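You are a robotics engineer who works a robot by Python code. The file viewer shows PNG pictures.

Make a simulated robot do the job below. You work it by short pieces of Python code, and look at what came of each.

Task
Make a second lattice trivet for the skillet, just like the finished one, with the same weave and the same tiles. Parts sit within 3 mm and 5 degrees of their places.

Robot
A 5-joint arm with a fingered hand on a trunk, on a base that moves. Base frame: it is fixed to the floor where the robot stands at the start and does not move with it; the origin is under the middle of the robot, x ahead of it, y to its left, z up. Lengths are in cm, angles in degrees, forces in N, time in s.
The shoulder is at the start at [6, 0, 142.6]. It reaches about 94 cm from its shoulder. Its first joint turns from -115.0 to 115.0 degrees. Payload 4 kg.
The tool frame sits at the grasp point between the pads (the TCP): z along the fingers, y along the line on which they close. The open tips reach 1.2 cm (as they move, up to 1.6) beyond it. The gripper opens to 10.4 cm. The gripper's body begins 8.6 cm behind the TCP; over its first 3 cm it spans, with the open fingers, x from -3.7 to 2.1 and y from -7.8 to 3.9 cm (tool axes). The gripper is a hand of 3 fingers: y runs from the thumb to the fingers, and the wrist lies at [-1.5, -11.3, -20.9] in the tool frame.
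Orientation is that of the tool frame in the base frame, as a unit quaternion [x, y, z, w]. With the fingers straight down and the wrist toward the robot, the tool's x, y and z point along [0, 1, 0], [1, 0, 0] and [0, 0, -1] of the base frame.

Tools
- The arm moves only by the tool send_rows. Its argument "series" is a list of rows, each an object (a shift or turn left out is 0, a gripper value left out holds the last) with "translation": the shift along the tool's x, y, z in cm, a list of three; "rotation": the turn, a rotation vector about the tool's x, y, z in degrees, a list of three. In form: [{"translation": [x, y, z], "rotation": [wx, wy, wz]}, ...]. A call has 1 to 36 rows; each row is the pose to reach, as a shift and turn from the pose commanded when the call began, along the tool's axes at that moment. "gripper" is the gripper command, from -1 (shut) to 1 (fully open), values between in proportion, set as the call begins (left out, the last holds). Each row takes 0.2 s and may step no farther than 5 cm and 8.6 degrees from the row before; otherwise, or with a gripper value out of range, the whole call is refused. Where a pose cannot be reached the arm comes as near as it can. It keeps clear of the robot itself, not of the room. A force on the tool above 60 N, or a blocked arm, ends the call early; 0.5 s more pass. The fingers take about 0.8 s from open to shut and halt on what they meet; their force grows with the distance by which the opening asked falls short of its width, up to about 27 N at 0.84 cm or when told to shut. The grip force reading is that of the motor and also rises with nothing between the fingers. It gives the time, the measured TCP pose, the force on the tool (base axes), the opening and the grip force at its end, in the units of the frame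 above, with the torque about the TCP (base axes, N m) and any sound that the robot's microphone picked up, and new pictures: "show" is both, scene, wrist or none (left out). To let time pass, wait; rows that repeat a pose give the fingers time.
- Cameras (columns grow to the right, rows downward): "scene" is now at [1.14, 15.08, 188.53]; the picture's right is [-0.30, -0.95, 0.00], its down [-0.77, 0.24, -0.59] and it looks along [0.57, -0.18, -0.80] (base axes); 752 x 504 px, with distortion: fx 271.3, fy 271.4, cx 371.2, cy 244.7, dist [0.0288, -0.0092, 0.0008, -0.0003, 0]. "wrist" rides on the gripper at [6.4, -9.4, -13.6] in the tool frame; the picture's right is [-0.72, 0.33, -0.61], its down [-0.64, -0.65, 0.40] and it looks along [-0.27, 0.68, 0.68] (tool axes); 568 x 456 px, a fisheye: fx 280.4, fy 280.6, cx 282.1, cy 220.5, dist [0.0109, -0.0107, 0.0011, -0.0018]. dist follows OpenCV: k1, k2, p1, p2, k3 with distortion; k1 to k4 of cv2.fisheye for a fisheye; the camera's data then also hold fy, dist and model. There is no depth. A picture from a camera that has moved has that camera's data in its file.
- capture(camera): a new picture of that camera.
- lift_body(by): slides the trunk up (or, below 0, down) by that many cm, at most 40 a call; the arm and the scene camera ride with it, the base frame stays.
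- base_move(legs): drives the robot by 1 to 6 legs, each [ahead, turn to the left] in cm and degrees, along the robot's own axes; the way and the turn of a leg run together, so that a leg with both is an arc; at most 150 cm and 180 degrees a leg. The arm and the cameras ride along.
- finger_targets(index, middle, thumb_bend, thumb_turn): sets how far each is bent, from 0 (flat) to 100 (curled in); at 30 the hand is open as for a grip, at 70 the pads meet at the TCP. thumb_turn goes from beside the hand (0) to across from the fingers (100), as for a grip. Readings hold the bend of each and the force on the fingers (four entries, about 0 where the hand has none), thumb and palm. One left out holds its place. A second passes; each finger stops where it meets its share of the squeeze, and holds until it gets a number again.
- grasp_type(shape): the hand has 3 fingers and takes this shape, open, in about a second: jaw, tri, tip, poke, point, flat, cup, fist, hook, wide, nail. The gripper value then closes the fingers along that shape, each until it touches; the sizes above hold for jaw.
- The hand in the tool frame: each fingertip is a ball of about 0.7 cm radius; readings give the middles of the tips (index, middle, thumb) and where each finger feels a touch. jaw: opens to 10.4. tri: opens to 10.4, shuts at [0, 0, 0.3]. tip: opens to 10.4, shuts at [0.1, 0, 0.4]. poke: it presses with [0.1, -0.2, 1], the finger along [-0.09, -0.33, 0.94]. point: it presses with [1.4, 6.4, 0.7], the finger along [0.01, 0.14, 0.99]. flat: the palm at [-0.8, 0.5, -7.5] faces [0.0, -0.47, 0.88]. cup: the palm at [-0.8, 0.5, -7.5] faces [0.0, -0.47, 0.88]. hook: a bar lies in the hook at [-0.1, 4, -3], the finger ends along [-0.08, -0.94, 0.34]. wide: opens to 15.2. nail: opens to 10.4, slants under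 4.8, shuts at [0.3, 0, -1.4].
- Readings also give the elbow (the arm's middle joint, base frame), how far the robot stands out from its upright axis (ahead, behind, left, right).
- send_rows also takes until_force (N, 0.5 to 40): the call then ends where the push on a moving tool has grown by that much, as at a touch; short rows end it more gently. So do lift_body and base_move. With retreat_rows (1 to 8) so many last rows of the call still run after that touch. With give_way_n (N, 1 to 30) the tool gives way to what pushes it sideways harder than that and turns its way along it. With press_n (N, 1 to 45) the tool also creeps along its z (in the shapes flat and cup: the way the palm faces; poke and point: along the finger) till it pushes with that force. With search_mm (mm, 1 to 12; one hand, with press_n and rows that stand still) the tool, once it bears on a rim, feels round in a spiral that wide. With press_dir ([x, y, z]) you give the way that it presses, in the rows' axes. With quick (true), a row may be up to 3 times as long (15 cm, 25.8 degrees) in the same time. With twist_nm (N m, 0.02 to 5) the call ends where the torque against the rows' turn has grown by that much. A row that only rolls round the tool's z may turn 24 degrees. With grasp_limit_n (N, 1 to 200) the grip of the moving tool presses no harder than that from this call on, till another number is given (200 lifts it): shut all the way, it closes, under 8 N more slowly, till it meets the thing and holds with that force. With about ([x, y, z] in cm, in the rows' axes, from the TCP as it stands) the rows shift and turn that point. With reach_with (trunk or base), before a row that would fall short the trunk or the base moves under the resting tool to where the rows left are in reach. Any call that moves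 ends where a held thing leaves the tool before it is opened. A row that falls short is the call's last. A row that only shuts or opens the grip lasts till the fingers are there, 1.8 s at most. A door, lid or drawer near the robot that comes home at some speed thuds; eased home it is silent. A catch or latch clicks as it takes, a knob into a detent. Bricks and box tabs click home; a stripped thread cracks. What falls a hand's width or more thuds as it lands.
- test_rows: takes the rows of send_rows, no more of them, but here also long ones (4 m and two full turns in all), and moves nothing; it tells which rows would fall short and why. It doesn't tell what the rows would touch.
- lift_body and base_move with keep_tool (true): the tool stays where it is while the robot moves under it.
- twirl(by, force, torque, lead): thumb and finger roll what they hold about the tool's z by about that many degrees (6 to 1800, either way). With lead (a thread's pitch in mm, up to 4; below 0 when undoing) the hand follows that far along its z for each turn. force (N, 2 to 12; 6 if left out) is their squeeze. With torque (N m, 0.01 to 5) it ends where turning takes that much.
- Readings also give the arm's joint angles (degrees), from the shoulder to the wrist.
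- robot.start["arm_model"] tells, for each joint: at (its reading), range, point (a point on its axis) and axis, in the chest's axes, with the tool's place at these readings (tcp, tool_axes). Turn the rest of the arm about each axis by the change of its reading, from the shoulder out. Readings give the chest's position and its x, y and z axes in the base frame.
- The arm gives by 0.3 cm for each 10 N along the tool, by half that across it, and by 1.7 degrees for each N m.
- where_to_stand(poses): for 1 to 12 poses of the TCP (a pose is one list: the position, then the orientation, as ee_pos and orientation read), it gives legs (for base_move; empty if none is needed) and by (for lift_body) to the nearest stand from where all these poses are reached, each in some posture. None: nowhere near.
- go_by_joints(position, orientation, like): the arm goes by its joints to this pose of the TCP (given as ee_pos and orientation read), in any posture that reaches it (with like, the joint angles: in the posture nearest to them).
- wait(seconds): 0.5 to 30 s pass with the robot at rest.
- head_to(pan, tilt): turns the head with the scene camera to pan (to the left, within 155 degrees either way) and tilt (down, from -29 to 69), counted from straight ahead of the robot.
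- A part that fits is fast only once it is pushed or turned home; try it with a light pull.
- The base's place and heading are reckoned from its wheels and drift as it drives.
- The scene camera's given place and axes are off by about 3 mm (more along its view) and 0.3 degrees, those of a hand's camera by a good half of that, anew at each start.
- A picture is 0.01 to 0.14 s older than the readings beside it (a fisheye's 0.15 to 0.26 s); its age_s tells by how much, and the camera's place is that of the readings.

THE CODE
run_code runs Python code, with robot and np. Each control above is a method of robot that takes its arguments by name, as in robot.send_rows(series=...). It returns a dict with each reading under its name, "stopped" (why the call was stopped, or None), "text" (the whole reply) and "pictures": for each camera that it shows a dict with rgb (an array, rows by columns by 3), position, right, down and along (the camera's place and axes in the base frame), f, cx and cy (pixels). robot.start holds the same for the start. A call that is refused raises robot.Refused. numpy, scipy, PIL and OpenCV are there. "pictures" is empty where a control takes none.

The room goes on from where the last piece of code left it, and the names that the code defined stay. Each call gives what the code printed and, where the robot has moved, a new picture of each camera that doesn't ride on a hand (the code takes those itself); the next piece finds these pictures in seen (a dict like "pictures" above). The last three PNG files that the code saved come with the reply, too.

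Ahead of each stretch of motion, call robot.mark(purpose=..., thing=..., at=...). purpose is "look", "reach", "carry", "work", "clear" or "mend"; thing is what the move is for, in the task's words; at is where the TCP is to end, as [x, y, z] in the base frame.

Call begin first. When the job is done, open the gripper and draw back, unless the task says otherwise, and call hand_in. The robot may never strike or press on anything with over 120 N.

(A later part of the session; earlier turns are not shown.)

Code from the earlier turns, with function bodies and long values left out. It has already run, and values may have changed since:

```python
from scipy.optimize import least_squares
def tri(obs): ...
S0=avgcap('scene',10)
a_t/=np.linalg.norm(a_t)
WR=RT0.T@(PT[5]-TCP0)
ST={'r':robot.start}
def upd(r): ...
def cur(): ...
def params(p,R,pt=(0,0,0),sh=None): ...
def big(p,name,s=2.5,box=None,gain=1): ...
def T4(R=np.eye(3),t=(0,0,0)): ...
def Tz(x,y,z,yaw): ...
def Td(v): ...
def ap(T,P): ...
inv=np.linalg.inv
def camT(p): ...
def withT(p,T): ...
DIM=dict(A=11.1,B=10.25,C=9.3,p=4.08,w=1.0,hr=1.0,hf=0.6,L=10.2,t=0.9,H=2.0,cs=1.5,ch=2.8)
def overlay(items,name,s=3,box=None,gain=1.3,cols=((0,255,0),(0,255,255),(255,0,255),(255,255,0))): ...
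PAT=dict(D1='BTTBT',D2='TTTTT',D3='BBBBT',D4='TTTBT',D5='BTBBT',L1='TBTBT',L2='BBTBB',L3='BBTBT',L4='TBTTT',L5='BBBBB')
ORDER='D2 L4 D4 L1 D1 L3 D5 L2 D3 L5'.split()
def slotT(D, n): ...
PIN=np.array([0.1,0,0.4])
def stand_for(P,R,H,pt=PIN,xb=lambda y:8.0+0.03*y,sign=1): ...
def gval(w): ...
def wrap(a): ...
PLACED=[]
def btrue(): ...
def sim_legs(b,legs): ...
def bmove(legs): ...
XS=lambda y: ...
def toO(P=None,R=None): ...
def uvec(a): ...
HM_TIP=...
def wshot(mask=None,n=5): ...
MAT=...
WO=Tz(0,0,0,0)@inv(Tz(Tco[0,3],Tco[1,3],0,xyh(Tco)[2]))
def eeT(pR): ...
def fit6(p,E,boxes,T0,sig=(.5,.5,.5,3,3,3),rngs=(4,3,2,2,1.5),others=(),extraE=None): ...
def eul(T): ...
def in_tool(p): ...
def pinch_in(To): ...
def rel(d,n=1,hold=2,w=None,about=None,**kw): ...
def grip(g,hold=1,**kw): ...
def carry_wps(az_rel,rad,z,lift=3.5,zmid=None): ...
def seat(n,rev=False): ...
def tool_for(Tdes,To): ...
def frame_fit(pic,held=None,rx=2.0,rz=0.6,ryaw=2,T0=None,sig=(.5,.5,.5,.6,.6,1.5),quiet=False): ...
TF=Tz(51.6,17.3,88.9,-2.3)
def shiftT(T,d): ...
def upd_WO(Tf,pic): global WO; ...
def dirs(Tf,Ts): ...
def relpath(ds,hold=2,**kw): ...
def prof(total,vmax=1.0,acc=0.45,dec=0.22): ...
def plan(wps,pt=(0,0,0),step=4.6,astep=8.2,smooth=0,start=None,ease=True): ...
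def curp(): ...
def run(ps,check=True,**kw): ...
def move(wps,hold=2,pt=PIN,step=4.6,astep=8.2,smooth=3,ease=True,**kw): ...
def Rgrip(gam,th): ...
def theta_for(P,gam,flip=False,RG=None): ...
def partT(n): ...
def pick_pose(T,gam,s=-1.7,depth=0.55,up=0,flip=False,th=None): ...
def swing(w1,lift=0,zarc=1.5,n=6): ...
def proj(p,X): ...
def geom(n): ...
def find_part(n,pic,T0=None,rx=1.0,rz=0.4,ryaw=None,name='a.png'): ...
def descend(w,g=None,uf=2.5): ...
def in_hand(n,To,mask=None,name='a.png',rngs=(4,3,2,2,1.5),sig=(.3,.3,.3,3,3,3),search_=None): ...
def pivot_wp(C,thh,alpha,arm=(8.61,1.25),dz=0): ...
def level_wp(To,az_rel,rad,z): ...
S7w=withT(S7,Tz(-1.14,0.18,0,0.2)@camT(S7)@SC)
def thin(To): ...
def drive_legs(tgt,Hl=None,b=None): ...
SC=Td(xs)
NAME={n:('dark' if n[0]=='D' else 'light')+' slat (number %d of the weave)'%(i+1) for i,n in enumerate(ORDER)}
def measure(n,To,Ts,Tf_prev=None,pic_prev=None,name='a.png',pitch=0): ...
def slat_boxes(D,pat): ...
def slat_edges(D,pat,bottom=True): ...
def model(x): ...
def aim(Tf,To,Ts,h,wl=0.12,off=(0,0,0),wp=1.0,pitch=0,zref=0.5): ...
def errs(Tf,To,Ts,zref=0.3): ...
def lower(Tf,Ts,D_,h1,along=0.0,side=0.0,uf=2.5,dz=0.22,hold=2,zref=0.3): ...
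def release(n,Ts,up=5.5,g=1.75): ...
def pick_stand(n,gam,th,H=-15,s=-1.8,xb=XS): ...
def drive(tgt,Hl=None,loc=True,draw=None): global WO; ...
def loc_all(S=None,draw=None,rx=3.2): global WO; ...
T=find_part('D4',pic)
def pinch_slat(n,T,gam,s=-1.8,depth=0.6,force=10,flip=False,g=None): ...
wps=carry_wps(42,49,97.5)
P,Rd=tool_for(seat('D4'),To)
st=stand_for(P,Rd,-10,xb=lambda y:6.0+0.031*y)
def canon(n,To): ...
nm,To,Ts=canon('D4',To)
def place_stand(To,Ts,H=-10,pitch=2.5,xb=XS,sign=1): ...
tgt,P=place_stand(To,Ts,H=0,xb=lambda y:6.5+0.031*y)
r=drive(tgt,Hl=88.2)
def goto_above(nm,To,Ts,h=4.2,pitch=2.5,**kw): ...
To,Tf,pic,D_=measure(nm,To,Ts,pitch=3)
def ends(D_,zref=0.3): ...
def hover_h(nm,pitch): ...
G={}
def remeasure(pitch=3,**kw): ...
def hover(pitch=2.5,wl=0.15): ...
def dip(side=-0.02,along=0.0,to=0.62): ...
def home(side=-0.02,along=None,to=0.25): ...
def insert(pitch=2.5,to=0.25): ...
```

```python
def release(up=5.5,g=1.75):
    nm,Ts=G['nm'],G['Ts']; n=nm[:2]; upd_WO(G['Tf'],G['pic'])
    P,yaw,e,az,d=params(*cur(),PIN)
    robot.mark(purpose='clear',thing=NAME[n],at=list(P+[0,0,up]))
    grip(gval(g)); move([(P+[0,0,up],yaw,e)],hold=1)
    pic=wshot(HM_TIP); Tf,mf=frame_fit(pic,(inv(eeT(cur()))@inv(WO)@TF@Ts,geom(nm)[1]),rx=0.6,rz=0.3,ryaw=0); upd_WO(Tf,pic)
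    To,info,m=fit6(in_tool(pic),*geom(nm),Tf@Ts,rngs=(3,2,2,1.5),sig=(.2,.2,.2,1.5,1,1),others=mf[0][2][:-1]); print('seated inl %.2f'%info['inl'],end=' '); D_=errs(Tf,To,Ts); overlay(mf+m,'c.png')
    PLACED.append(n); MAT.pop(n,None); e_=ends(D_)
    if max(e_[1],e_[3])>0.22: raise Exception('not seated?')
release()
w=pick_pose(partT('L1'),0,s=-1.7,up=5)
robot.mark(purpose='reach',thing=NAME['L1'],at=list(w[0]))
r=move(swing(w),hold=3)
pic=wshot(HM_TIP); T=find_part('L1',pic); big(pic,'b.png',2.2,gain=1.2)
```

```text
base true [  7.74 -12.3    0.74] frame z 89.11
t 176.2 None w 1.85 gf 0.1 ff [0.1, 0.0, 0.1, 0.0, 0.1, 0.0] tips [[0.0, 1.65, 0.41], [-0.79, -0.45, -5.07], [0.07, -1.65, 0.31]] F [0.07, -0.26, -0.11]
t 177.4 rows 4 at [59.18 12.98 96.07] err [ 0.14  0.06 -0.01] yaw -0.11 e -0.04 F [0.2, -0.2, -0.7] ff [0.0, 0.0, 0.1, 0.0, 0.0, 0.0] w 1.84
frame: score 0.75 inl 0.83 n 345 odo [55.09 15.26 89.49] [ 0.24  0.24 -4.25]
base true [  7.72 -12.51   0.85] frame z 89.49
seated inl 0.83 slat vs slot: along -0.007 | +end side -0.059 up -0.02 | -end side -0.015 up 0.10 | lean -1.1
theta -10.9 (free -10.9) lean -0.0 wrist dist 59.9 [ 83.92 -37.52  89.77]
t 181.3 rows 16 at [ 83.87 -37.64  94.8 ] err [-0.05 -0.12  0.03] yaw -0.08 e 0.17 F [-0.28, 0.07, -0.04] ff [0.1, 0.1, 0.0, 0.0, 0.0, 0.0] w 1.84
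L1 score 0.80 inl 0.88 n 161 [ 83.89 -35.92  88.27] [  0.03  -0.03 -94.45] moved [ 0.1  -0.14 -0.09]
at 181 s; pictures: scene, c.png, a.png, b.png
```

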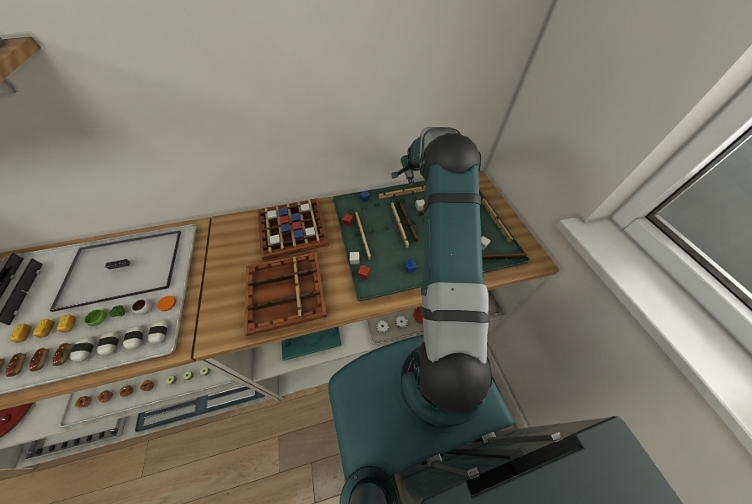

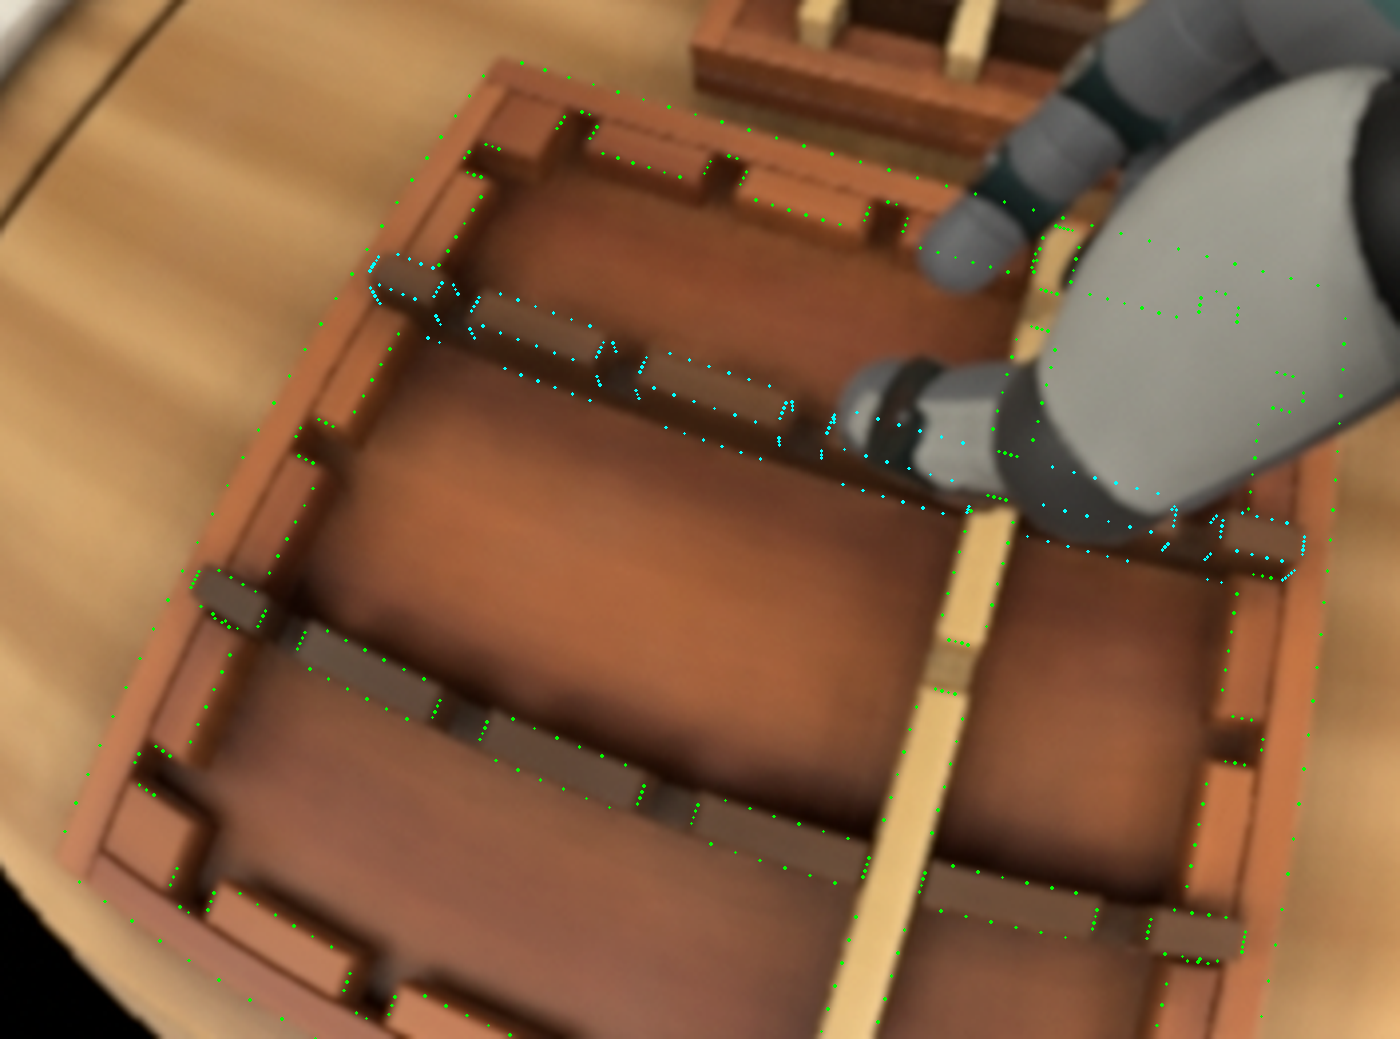

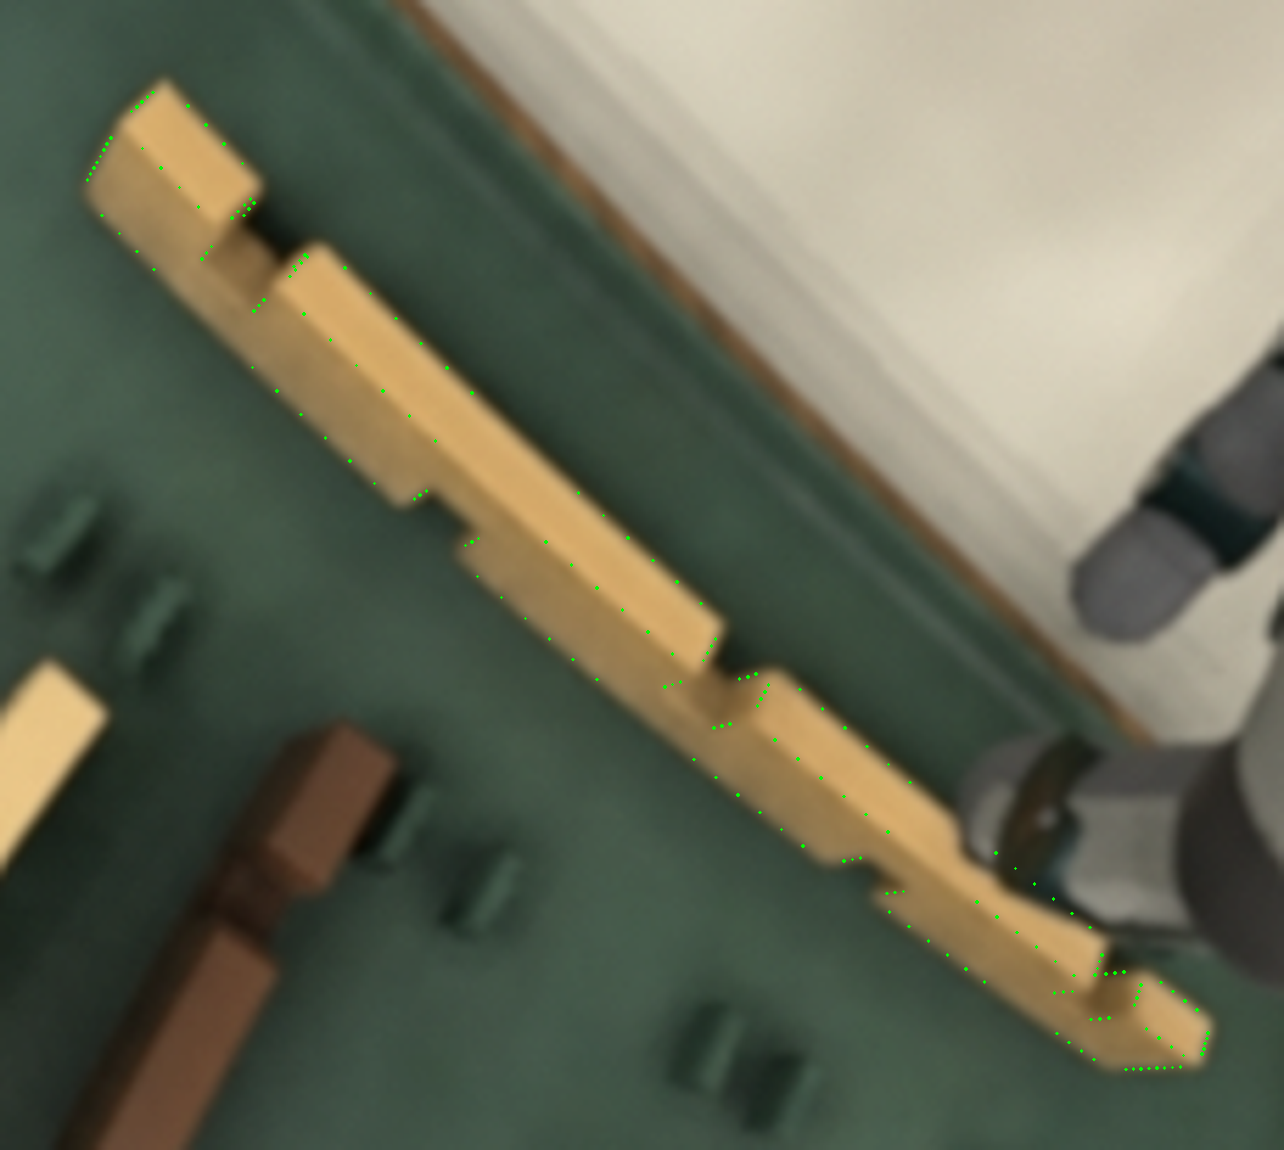

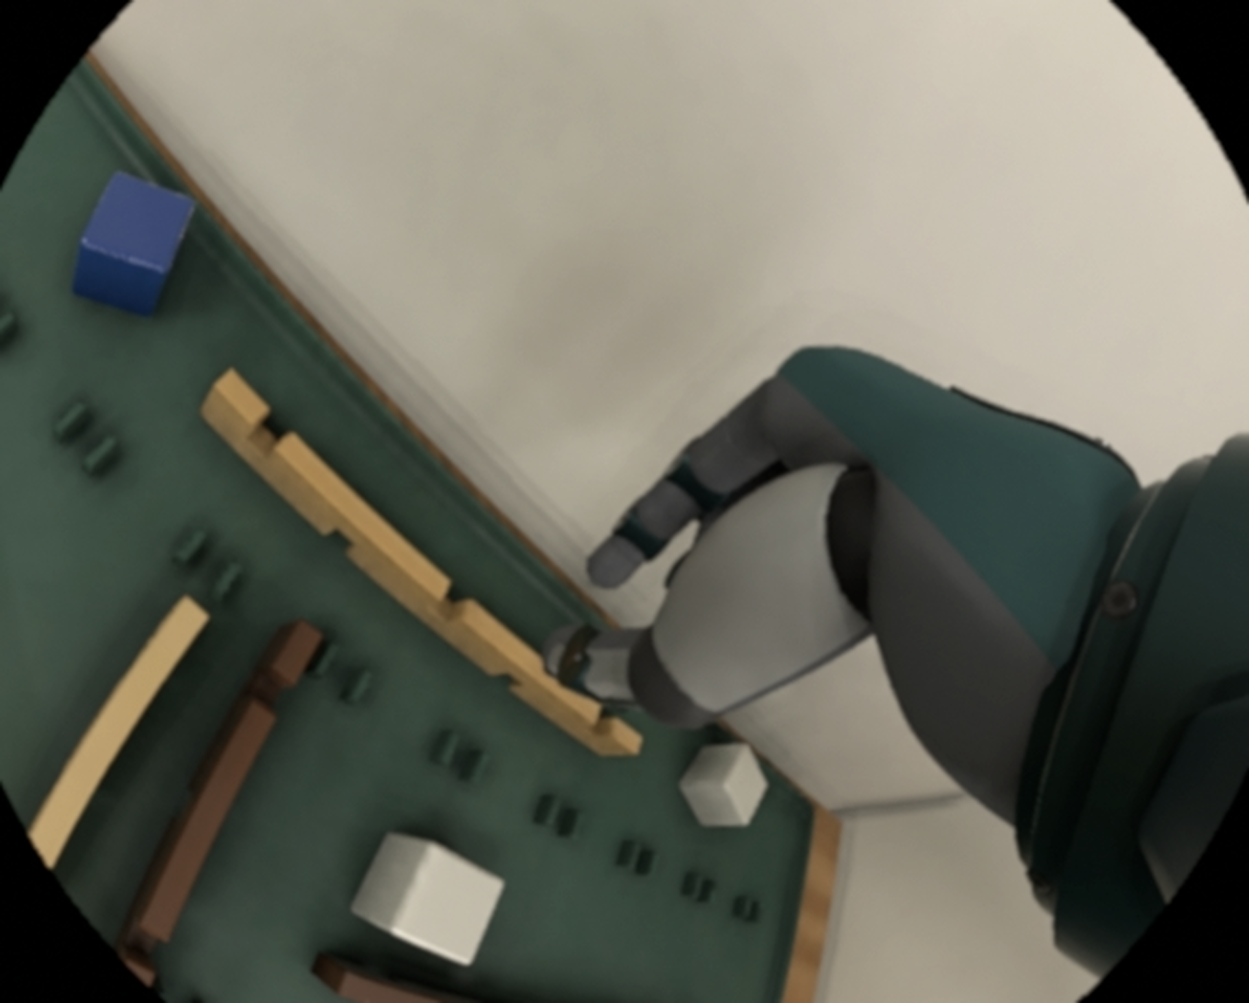

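```python
To=pinch_slat('L1',T,0,s=-1.7,depth=0.57)
nm,To,_=canon('L1',To); Ts=slotT(DIM,'L1'); nm='L1'
c=pinch_in(To); arm=(DIM['L']+c[0],c[2]); th0=thin(To); print(th0,arm)
C=ap(inv(WO),[49,-35,88.35])
w0,b0=pivot_wp(C,th0+8,8,arm,dz=2.6); print(w0,b0)
P,yaw,e,_,_=params(*cur(),PIN)
robot.mark(purpose='carry',thing=NAME['L1'],at=list(w0[0]))
r=move([(P+[-0.3,0,5],yaw,e),(w0[0]+[5,-1,1.5],w0[1]+3,w0[2]),w0],hold=1,smooth=2.5)
To,pic=in_hand(nm,To,search_=(3,4),name=None); th0=thin(To); print(th0,'low corner',ap(eeT(cur())@To,[-DIM['L'],0,0]),C)
wps=[pivot_wp(C,thh,14,arm,dz=dz)[0] for thh,dz in [(th0+12,.8),(th0+15,0)]+[(t_,0) for t_ in np.linspace(th0+15,58,8)[1:]]]
robot.mark(purpose='work',thing='light slat (swivel it in the pinch)',at=list(wps[-1][0]))
r=move(wps,hold=0,smooth=0.5,step=1.5,astep=6,until_force=4)
c=pinch_in(To); Tg=To@T4(t=c)@Td([0,0,0,0,37-th0,0])@T4(t=-c)
w=level_wp(Tg,-35,52,98); P,yaw,e,_,_=params(*cur(),PIN)
robot.mark(purpose='carry',thing=NAME['L1'],at=list(w[0]))
r=move([(P+[0,0,2.5],yaw+3,e-2),w],hold=2,smooth=2)
To,pic=in_hand(nm,Tg,search_=(7,6)); print('theta',thin(To),'normal',-To[:3,1],r['fingertips'])
tgt,P=place_stand(To,Ts,H=-15)
```

```text
theta -10.7 (free -10.7) lean -0.0 wrist dist 60.2 [ 83.76 -37.61  89.66]
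t 184.7 rows 12 at [ 83.62 -37.42  89.67] err [-0.14  0.19  0.01] yaw 0.29 e 0.12 F [-0.18, 0.02, 0.36] ff [0.1, 0.0, 0.1, 0.0, 0.1, 0.0] w 1.84
in hand: score 0.83 inl 0.93 n 111 pinch in part [ 1.6  -0.11  1.31] world angles [  0.13   0.06 -94.39]
t 185.8 None w 0.38 gf 10.2 ff [7.2, 0.0, 0.0, 0.0, 7.4, 0.0] tips [[0.12, 0.61, 0.29], [-0.87, -0.27, -4.84], [-0.01, -1.19, 0.36]] F [0.03, -0.12, -0.02]
-11.074145915749416 (np.float64(8.661279008916031), np.float64(1.305246330407761))
(array([ 53.3 , -28.94,  93.45]), np.float64(-20.048838703319007), np.float64(39.26912406402201)) 72.0286121830521
t 188.4 rows 11 at [ 53.27 -28.97  93.65] err [-0.03 -0.04  0.2 ] yaw -0.25 e -0.35 F [0.3, 0.0, -0.7] ff [9.4, 0.0, 0.0, 0.0, 9.4, 0.1] w 0.43
in hand: score 0.81 inl 0.90 n 115 pinch in part [-1.64 -0.22  1.27] world angles [ 1.6  -6.24 71.8 ]
-9.384918332907043 low corner [ 50.39 -36.9   91.45] [ 50.71 -36.92  88.35]
t 193.3 rows 18 at [ 58.72 -35.24  91.8 ] err [ 0.1  -0.02  0.09] yaw 0.26 e 0.12 F [-0.2, 1.0, 0.2] ff [9.5, 0.0, 0.1, 0.0, 9.5, 0.1] w 0.27
t 195.3 rows 6 at [ 57.87 -43.71  97.75] err [ 0.06 -0.06 -0.25] yaw -0.35 e -0.26 F [0.23, -0.02, 0.06] ff [9.2, 0.0, 0.0, 0.1, 9.3, 0.0] w 0.27
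in hand: score 0.77 inl 0.92 n 112 pinch in part [-1.69 -0.18  1.3 ] world angles [ 4.73  0.23 14.79]
theta 37.33939554634161 normal [0.01 0.99 0.11] [[0.09, 0.68, 0.35], [-0.85, -0.17, -5.91], [0.15, -1.01, 0.32]]
place stand [50.29 25.2  92.02] (array([ 9.83, 81.64]), np.float64(-61.107943850572646), np.float64(46.562711224663026), np.float64(107.47161189608431))
at 195 s; pictures: scene, b.png, a.png
```

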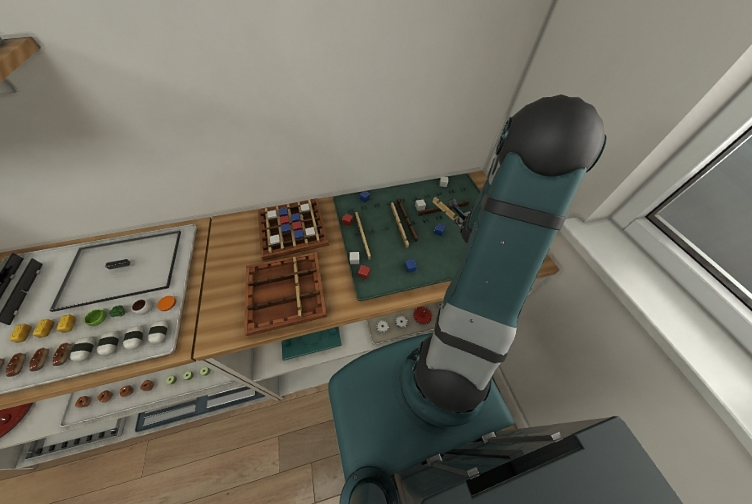

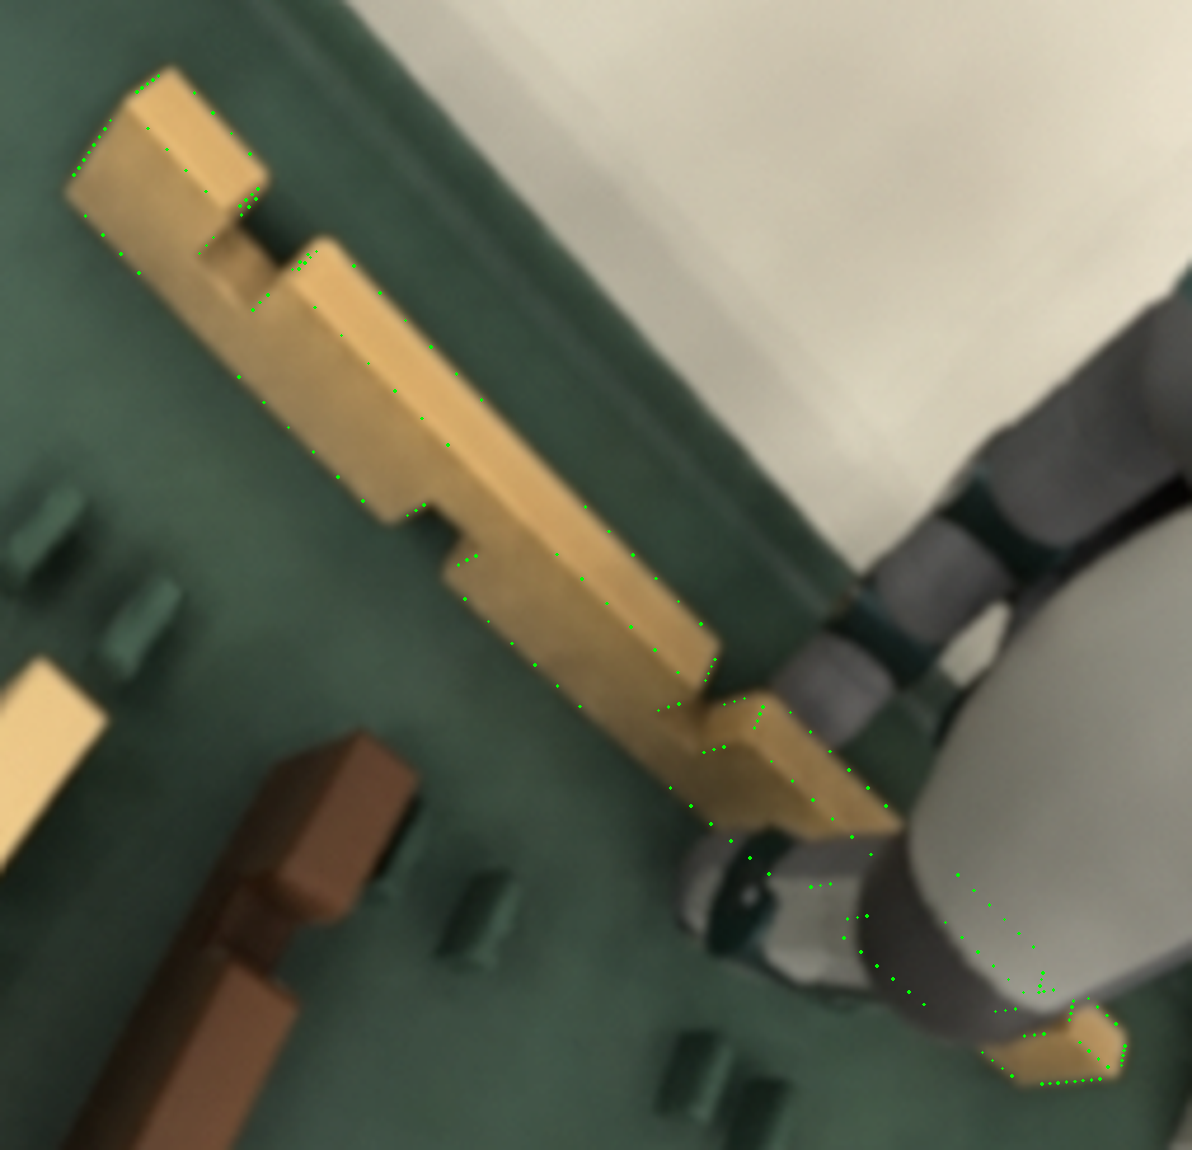

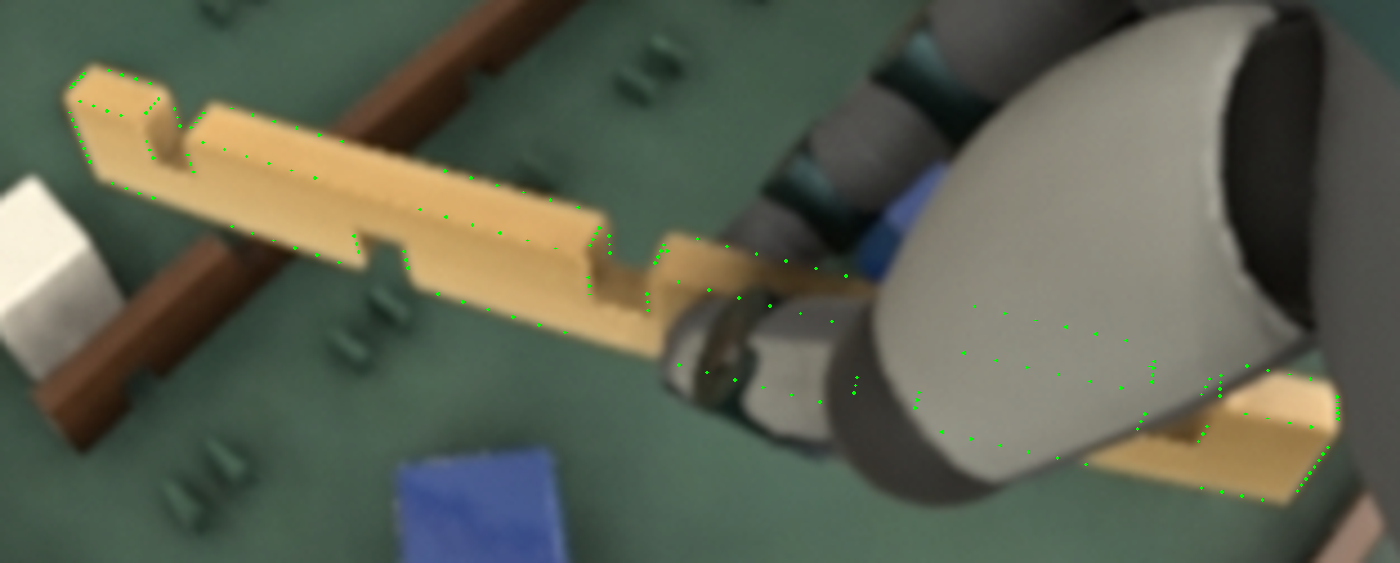

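```python
robot.mark(purpose='carry',thing=NAME['L1'],at=list(toO(P)[0]))
r=drive(tgt)
To,pic=in_hand(nm,To,search_=(3,7),name=None); print('theta',thin(To),'normal',-To[:3,1],r['fingertips'])
goto_above(nm,To,Ts)
To,Tf,pic,D_=measure(nm,To,Ts,pitch=3); print(-To[:3,1],ST['r']['fingertips'])
G.update(nm=nm,To=To,Tf=Tf,pic=pic,D=D_,Ts=Ts)
w=aim(Tf,To,Ts,2.4,pitch=2.5,wl=0.15)
```

```text
legs [[-8.3, 87.4], [96.2, 0.0], [6.4, -103.2]] stopped None plan [  9.83  81.64 -15.  ] odo [ 10.11  81.34 -17.05]
loc score 0.10 inl 0.68 base true [  6.13  83.23 -17.04]
in hand: score 0.55 inl 0.89 n 93 pinch in part [-1.73 -0.15  1.35] world angles [2.37 1.06 0.79]
theta 38.08285455764226 normal [0.08 0.99 0.12] [[0.12, 0.58, 0.39], [-0.85, -0.17, -5.91], [-0.01, -0.91, 0.28]]
aim: lean 8.61 pitch -0.47 yaw 0.07, wrist dist 51.7
t 211.3 rows 7 at [57.94 21.23 94.77] err [0.08 0.17 0.04] yaw 0.17 e 0.07 F [-0.02, 0.24, -0.23] ff [8.8, 0.0, 0.0, 0.1, 8.8, 0.1] w 0.22
in hand: score 0.75 inl 0.91 n 105 pinch in part [-1.74 -0.14  1.37] world angles [ 9.34  2.03 -3.67]
frame: score 0.68 inl 0.75 n 441 odo [58.93 14.38 89.32] [ 0.15 -0.12 -4.98]
base true [  5.41  81.5  -16.32] frame z 89.32
slat vs slot: along 0.121 | +end side -0.700 up 3.66 | -end side -1.153 up 4.38 | lean 9.3
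[0.07 0.99 0.13] [[0.12, 0.58, 0.39], [-0.85, -0.17, -5.91], [-0.01, -0.91, 0.28]]
aim: lean 11.53 pitch -0.33 yaw 0.05, wrist dist 51.4
at 211 s; pictures: scene, a.png
```

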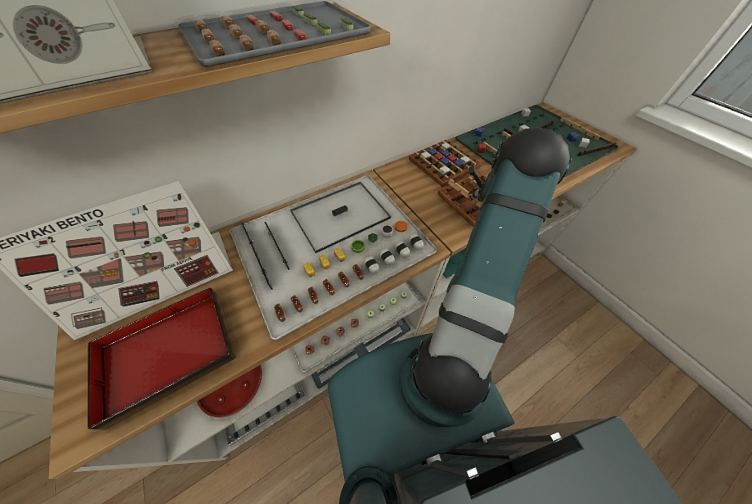

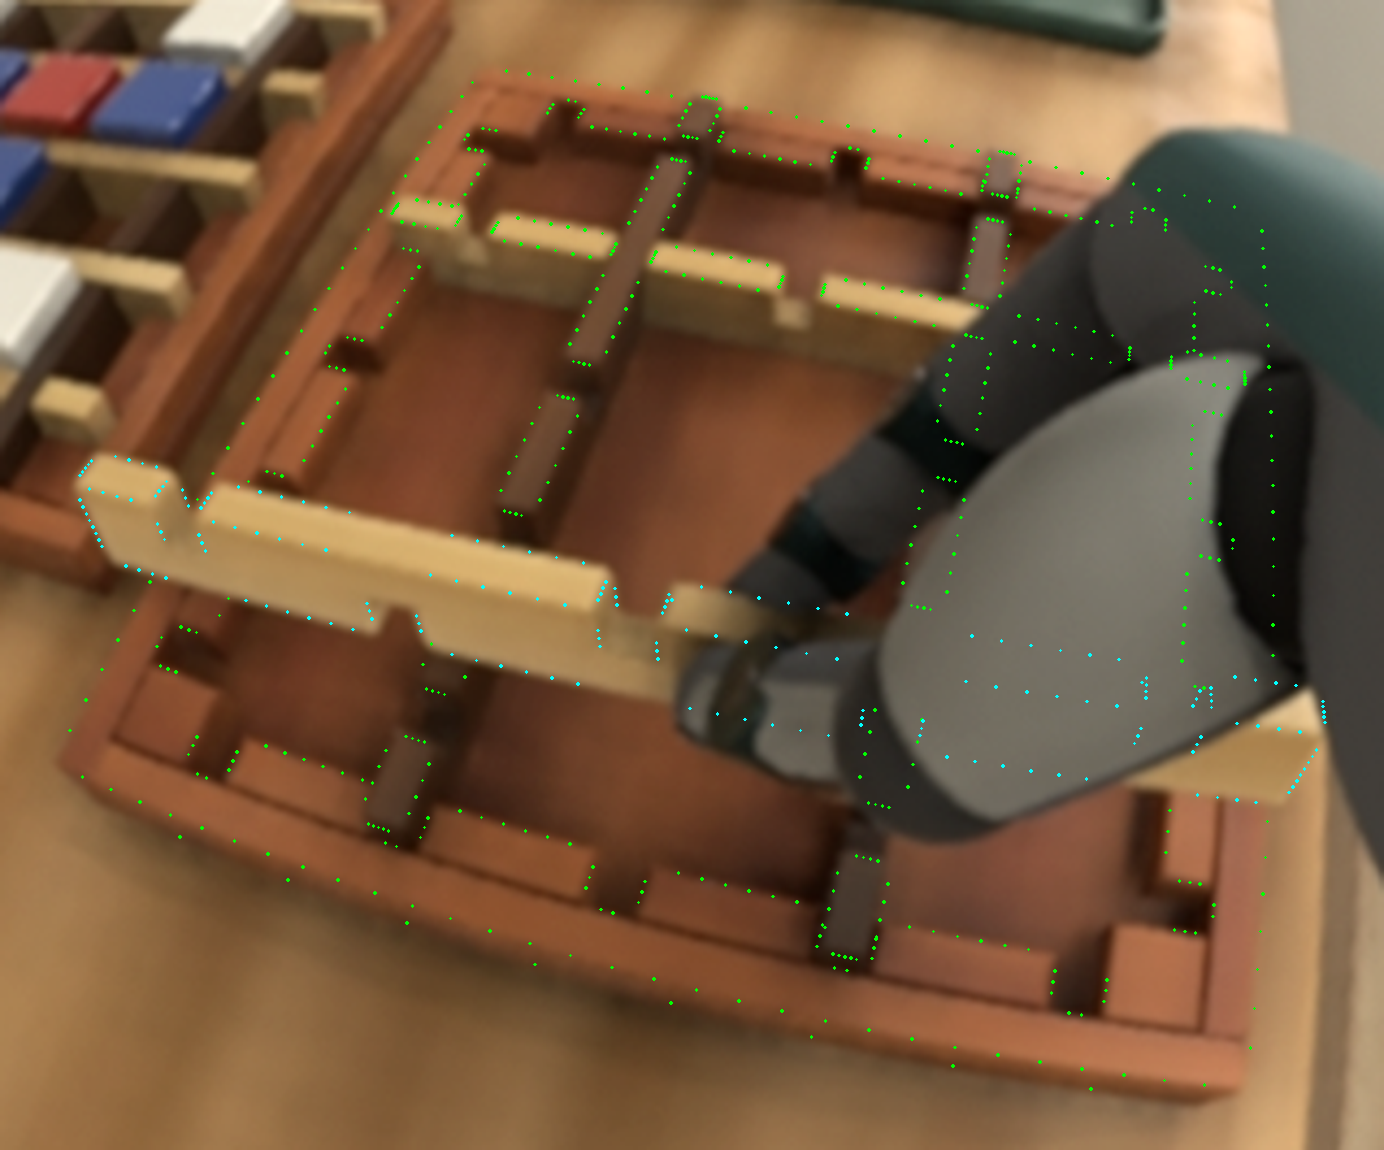

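```python
def need_az(To,Ts,pitch=2.5,sign=1):
    P,Rd=tool_for(TF@Ts@Td([0,0,2.0,0,pitch,0]),To); a=sign*Rd@a_t; w=P+Rd@(WR-PIN); return np.degrees(np.arctan2(a[1],a[0])),w
def az_err(b,To,Ts,pitch=2.5,sign=1):
    a,w=need_az(To,Ts,pitch,sign); sh=b[:2]+6*uvec(b[2])[:2]; return wrap(np.degrees(np.arctan2(w[1]-sh[1],w[0]-sh[0]))-a)
def trim(To,Ts,L,pitch=2.5,sign=1,turn=None):
    global WO
    b=btrue(); t=least_squares(lambda t:[az_err(sim_legs(b,[[L,t[0]]]),To,Ts,pitch,sign)],[1.],bounds=(-60,60)).x[0] if turn is None else turn
    print('trim',L,t,sim_legs(b,[[L,t]]),az_err(b,To,Ts,pitch,sign),az_err(sim_legs(b,[[L,t]]),To,Ts,pitch,sign))
    return [[float(L),float(t)]]
legs=trim(To,Ts,4.2)
P0=params(*cur(),PIN)[0]
robot.mark(purpose='mend',thing=NAME['L1'],at=list(P0))
r=upd(robot.base_move(legs=legs,keep_tool=True)); print(r['stopped'],btrue(),params(*cur(),PIN),P0)
To,Tf,pic,D_=measure(nm,To,Ts,pitch=3); print(-To[:3,1],ST['r']['fingertips'])
G.update(nm=nm,To=To,Tf=Tf,pic=pic,D=D_,Ts=Ts)
w=aim(Tf,To,Ts,2.4,pitch=2.5,wl=0.15)
```

```text
trim 4.2 48.497079378279295 [ 9.45 82.07 32.18] 8.420972307521538 1.8803604635591
None [ 6.24 80.74 -7.52] (array([58.07, 21.17, 94.86]), np.float64(-115.65238254214867), np.float64(45.07376848973821), np.float64(-61.89762733199834), np.float64(51.850406351863626)) [57.94 21.23 94.77]
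in hand: score 0.74 inl 0.92 n 107 pinch in part [-1.74 -0.13  1.38] world angles [ 9.39  2.4  -4.09]
frame: score 0.70 inl 0.75 n 429 odo [58.68 13.94 89.3 ] [ 0.02 -0.17 -5.04]
base true [ 6.39 81.14 -7.46] frame z 89.30
slat vs slot: along 0.448 | +end side -0.376 up 3.70 | -end side -0.694 up 4.59 | lean 9.4
[0.06 0.99 0.13] [[0.12, 0.58, 0.39], [-0.85, -0.17, -5.91], [-0.01, -0.91, 0.28]]
aim: lean 9.21 pitch -0.28 yaw 0.05, wrist dist 51.2
at 214 s; pictures: scene, a.png
```

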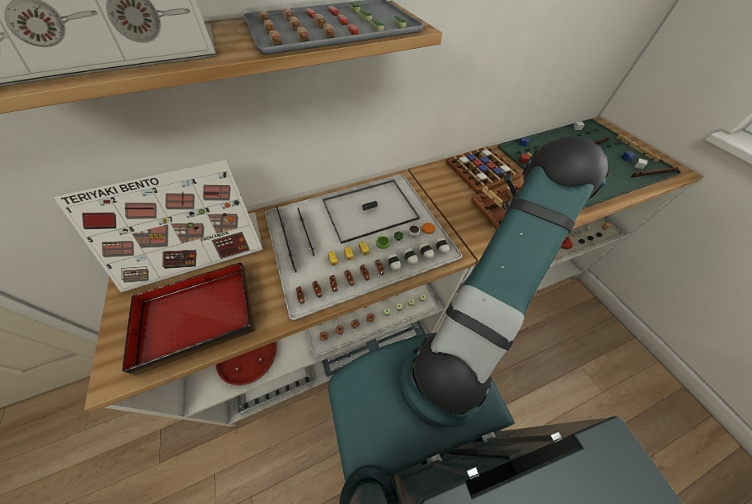

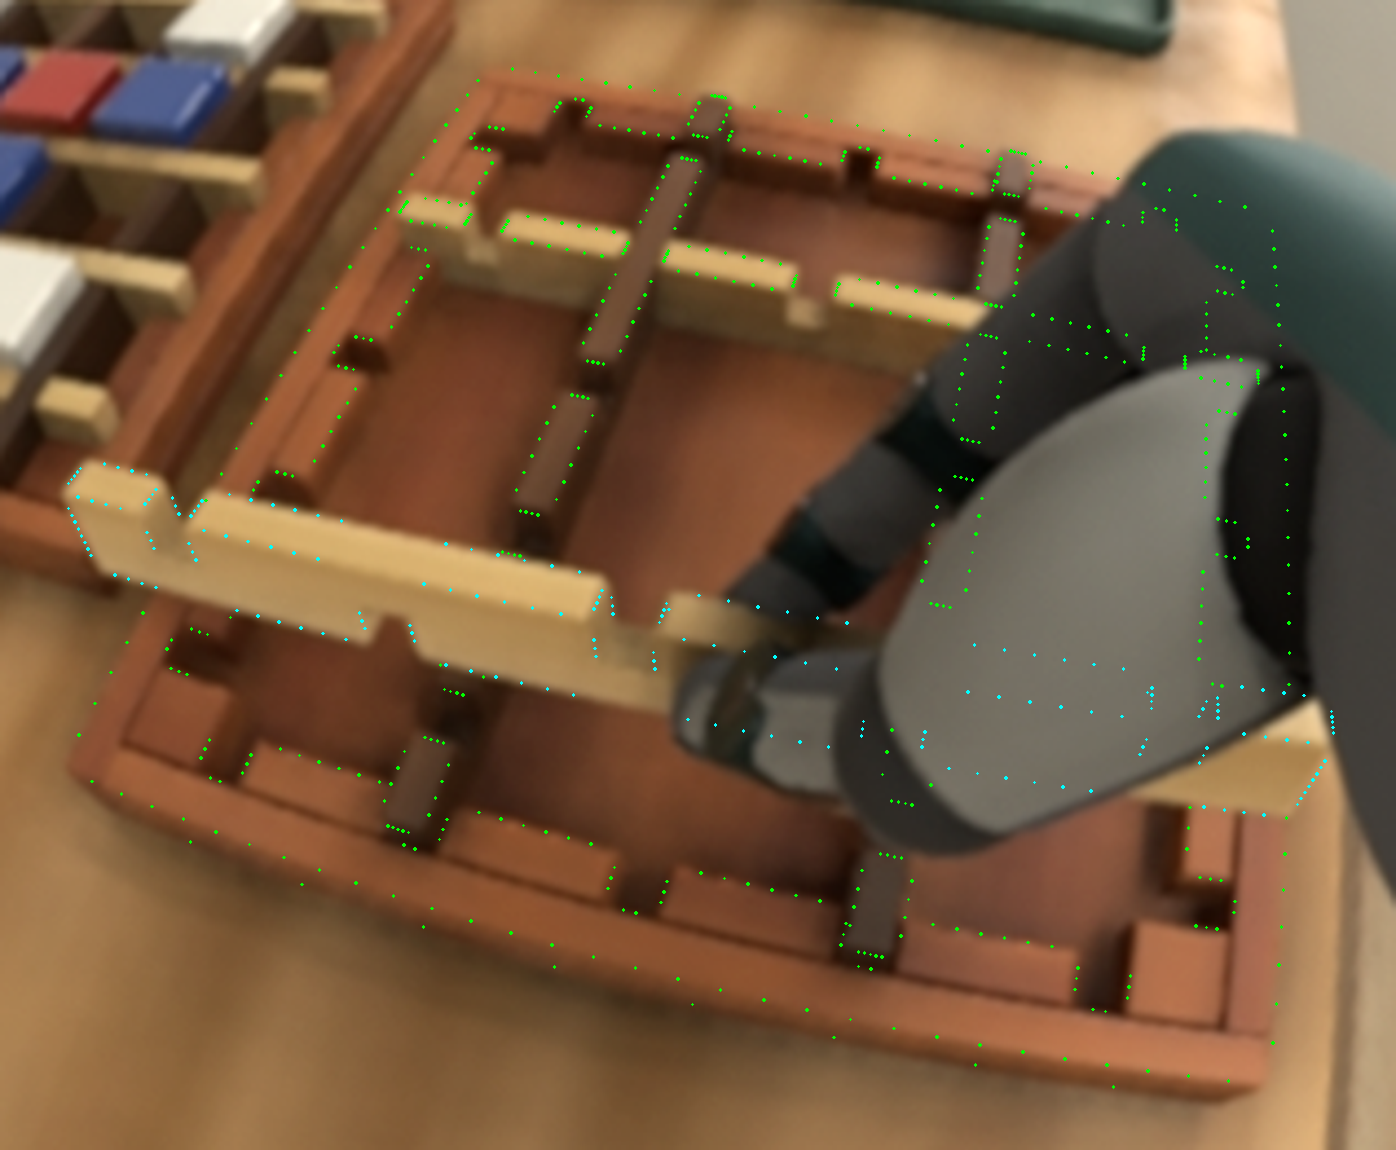

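```python
b=btrue(); print([ (L,round(az_err(sim_legs(b,[[L,0]]),To,Ts),1)) for L in (0,4,5,5.5)])
robot.mark(purpose='mend',thing=NAME['L1'],at=list(params(*cur(),PIN)[0]+[5,-1,0]))
r=bmove([[5.2,0]])
goto_above(nm,To,Ts,h=3.6,pitch=2.0)
To,Tf,pic,D_=measure(nm,To,Ts,pitch=3); print(-To[:3,1],ST['r']['fingertips'])
G.update(nm=nm,To=To,Tf=Tf,pic=pic,D=D_,Ts=Ts)
w=aim(Tf,To,Ts,2.4,pitch=2.0,wl=0.15)
```

```text
[(0, np.float64(6.7)), (4, np.float64(2.9)), (5, np.float64(1.9)), (5.5, np.float64(1.3))]
legs [[5.2, 0.0]] stopped None plan [11.55 80.46 -7.46] odo [11.6  80.73 -7.26]
aim: lean 1.79 pitch -0.12 yaw 0.02, wrist dist 46.3
t 216.8 rows 5 at [57.55 21.87 94.18] err [-0.12 -0.04  0.01] yaw -0.06 e -0.17 F [-0.03, -0.42, 0.24] ff [8.8, 0.1, 0.0, 0.0, 8.9, 0.0] w 0.21
in hand: score 0.76 inl 0.95 n 113 pinch in part [-1.79 -0.09  1.41] world angles [ 3.62  1.5  -8.91]
frame: score 0.67 inl 0.75 n 429 odo [58.66 14.13 89.25] [-0.12 -0.1  -5.15]
base true [11.51 80.46 -7.25] frame z 89.25
slat vs slot: along -0.027 | +end side -1.017 up 3.21 | -end side 0.285 up 3.80 | lean 4.0
[-0.01  0.99  0.12] [[0.12, 0.58, 0.39], [-0.85, -0.17, -5.91], [0.08, -1.03, 0.27]]
aim: lean -4.55 pitch 0.19 yaw -0.03, wrist dist 45.1
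at 217 s; pictures: scene, a.png
```

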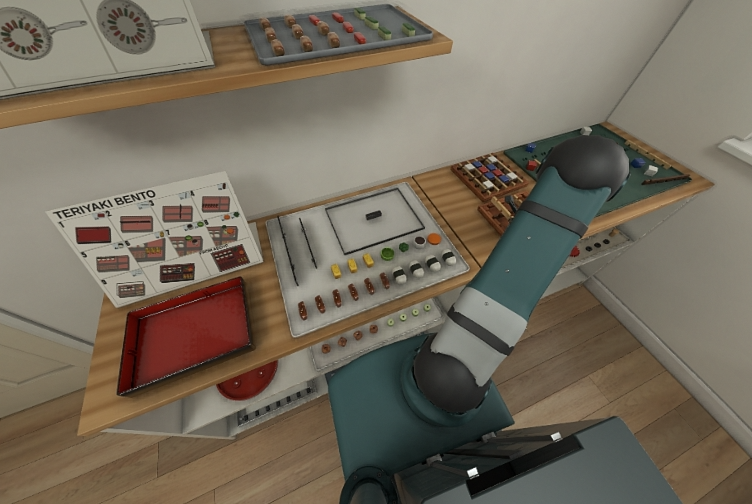

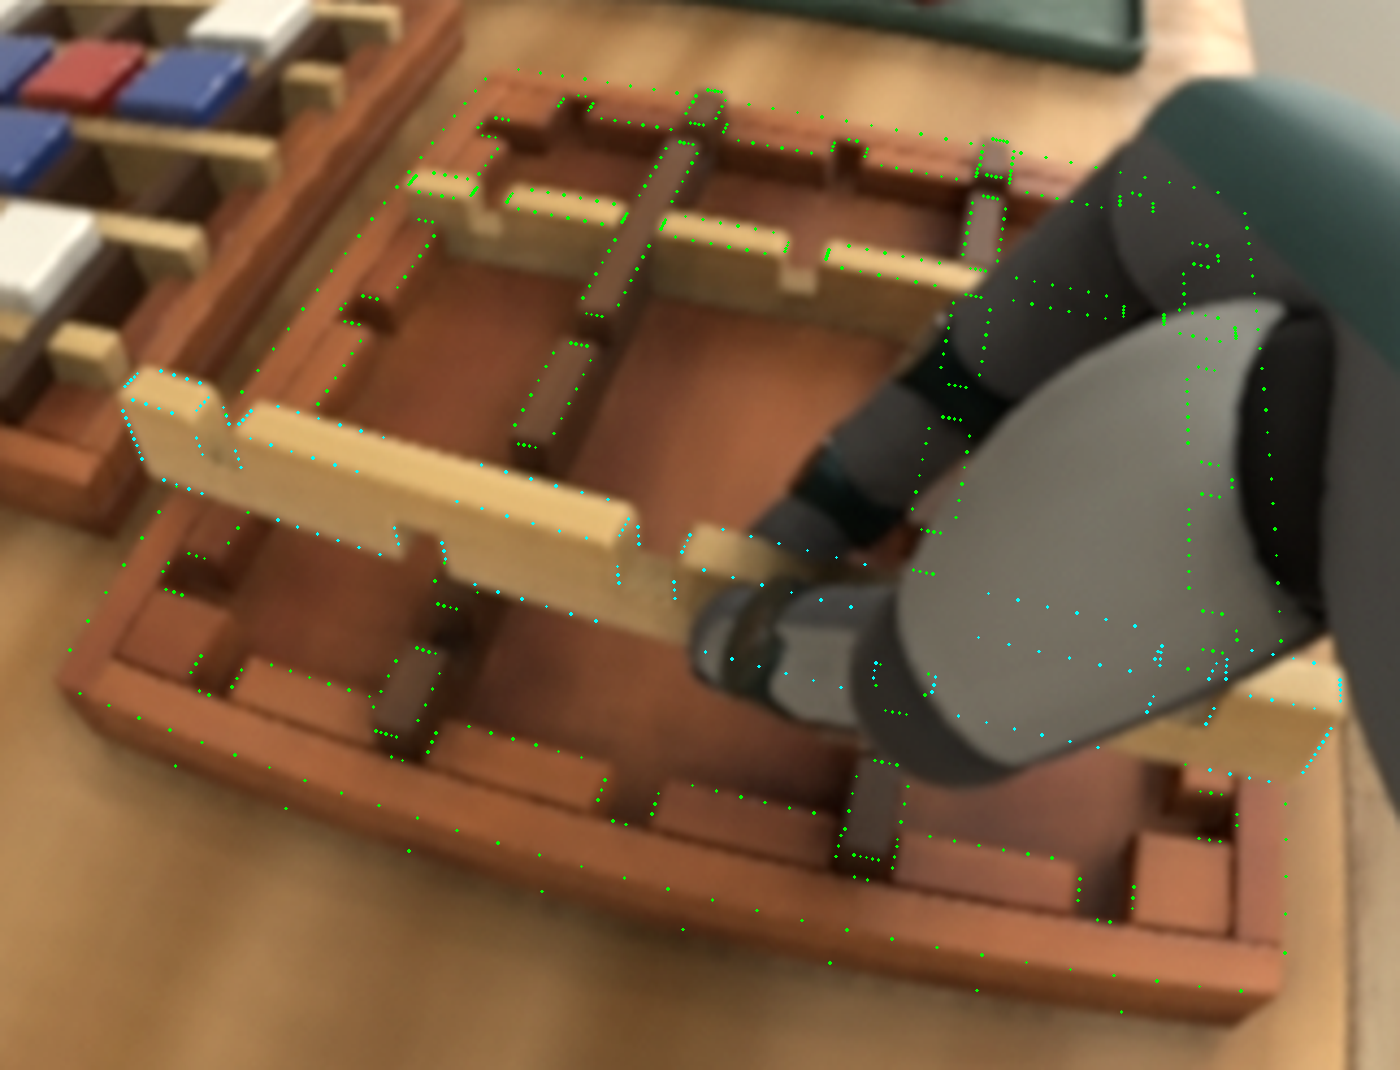

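```python
import inspect
ok=insert(pitch=3.0,to=0.5); print(ok, ends(G['D']))
```

```text
aim: lean -2.81 pitch 0.11 yaw -0.02, wrist dist 45.4
t 219.1 rows 8 at [57.7  22.38 93.19] err [ 0.08  0.14 -0.05] yaw -0.13 e 0.13 F [-0.04, 0.42, -0.37] ff [8.8, 0.0, 0.0, 0.0, 8.8, 0.1] w 0.21
in hand: score 0.77 inl 0.95 n 108 pinch in part [-1.77 -0.12  1.39] world angles [-4.35  3.53 -3.79]
frame: score 0.60 inl 0.74 n 374 odo [58.72 14.29 89.27] [-0.15 -0.35 -5.1 ]
slat vs slot: along -0.041 | +end side 0.243 up 1.78 | -end side -0.207 up 3.10 | lean -4.4
t 221.3 moved [ 0.09 -0.4  -0.94] z 92.25 F [0.03, 0.11, -0.22] ff [8.9, 0.0, 0.0, 0.0, 8.9, 0.0] w 0.21
in hand: score 0.73 inl 0.93 n 110 pinch in part [-1.77 -0.13  1.39] world angles [-5.12  3.36 -3.83]
frame: score 0.60 inl 0.73 n 373 odo [58.72 14.16 89.34] [-0.11 -0.16 -5.22]
slat vs slot: along 0.057 | +end side -0.012 up 0.83 | -end side -0.489 up 2.03 | lean -5.0
STOPPED stopped in row 7: the force on the tool changed by as much as was asked; the commanded pose now lies on the row's line, as far along as the tool got
t 223.3 moved [-0.08  0.36 -0.64] z 91.61 F [0.0, 0.8, 0.8] ff [9.0, 0.0, 0.0, 0.0, 8.9, 0.0] w 0.21
in hand: score 0.73 inl 0.88 n 113 pinch in part [-1.77 -0.12  1.36] world angles [-4.6  -0.04 -5.4 ]
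frame: score 0.59 inl 0.79 n 369 odo [58.69 14.19 89.26] [-0.08 -0.18 -5.18]
slat vs slot: along 0.058 | +end side 0.004 up 0.97 | -end side 0.077 up 1.02 | lean -4.4
NOT HOME
False (np.float64(0.0044063630756975645), np.float64(0.9683579089963061), np.float64(0.07691561946782746), np.float64(1.0161790917649764))
at 223 s; pictures: scene, a.png
```

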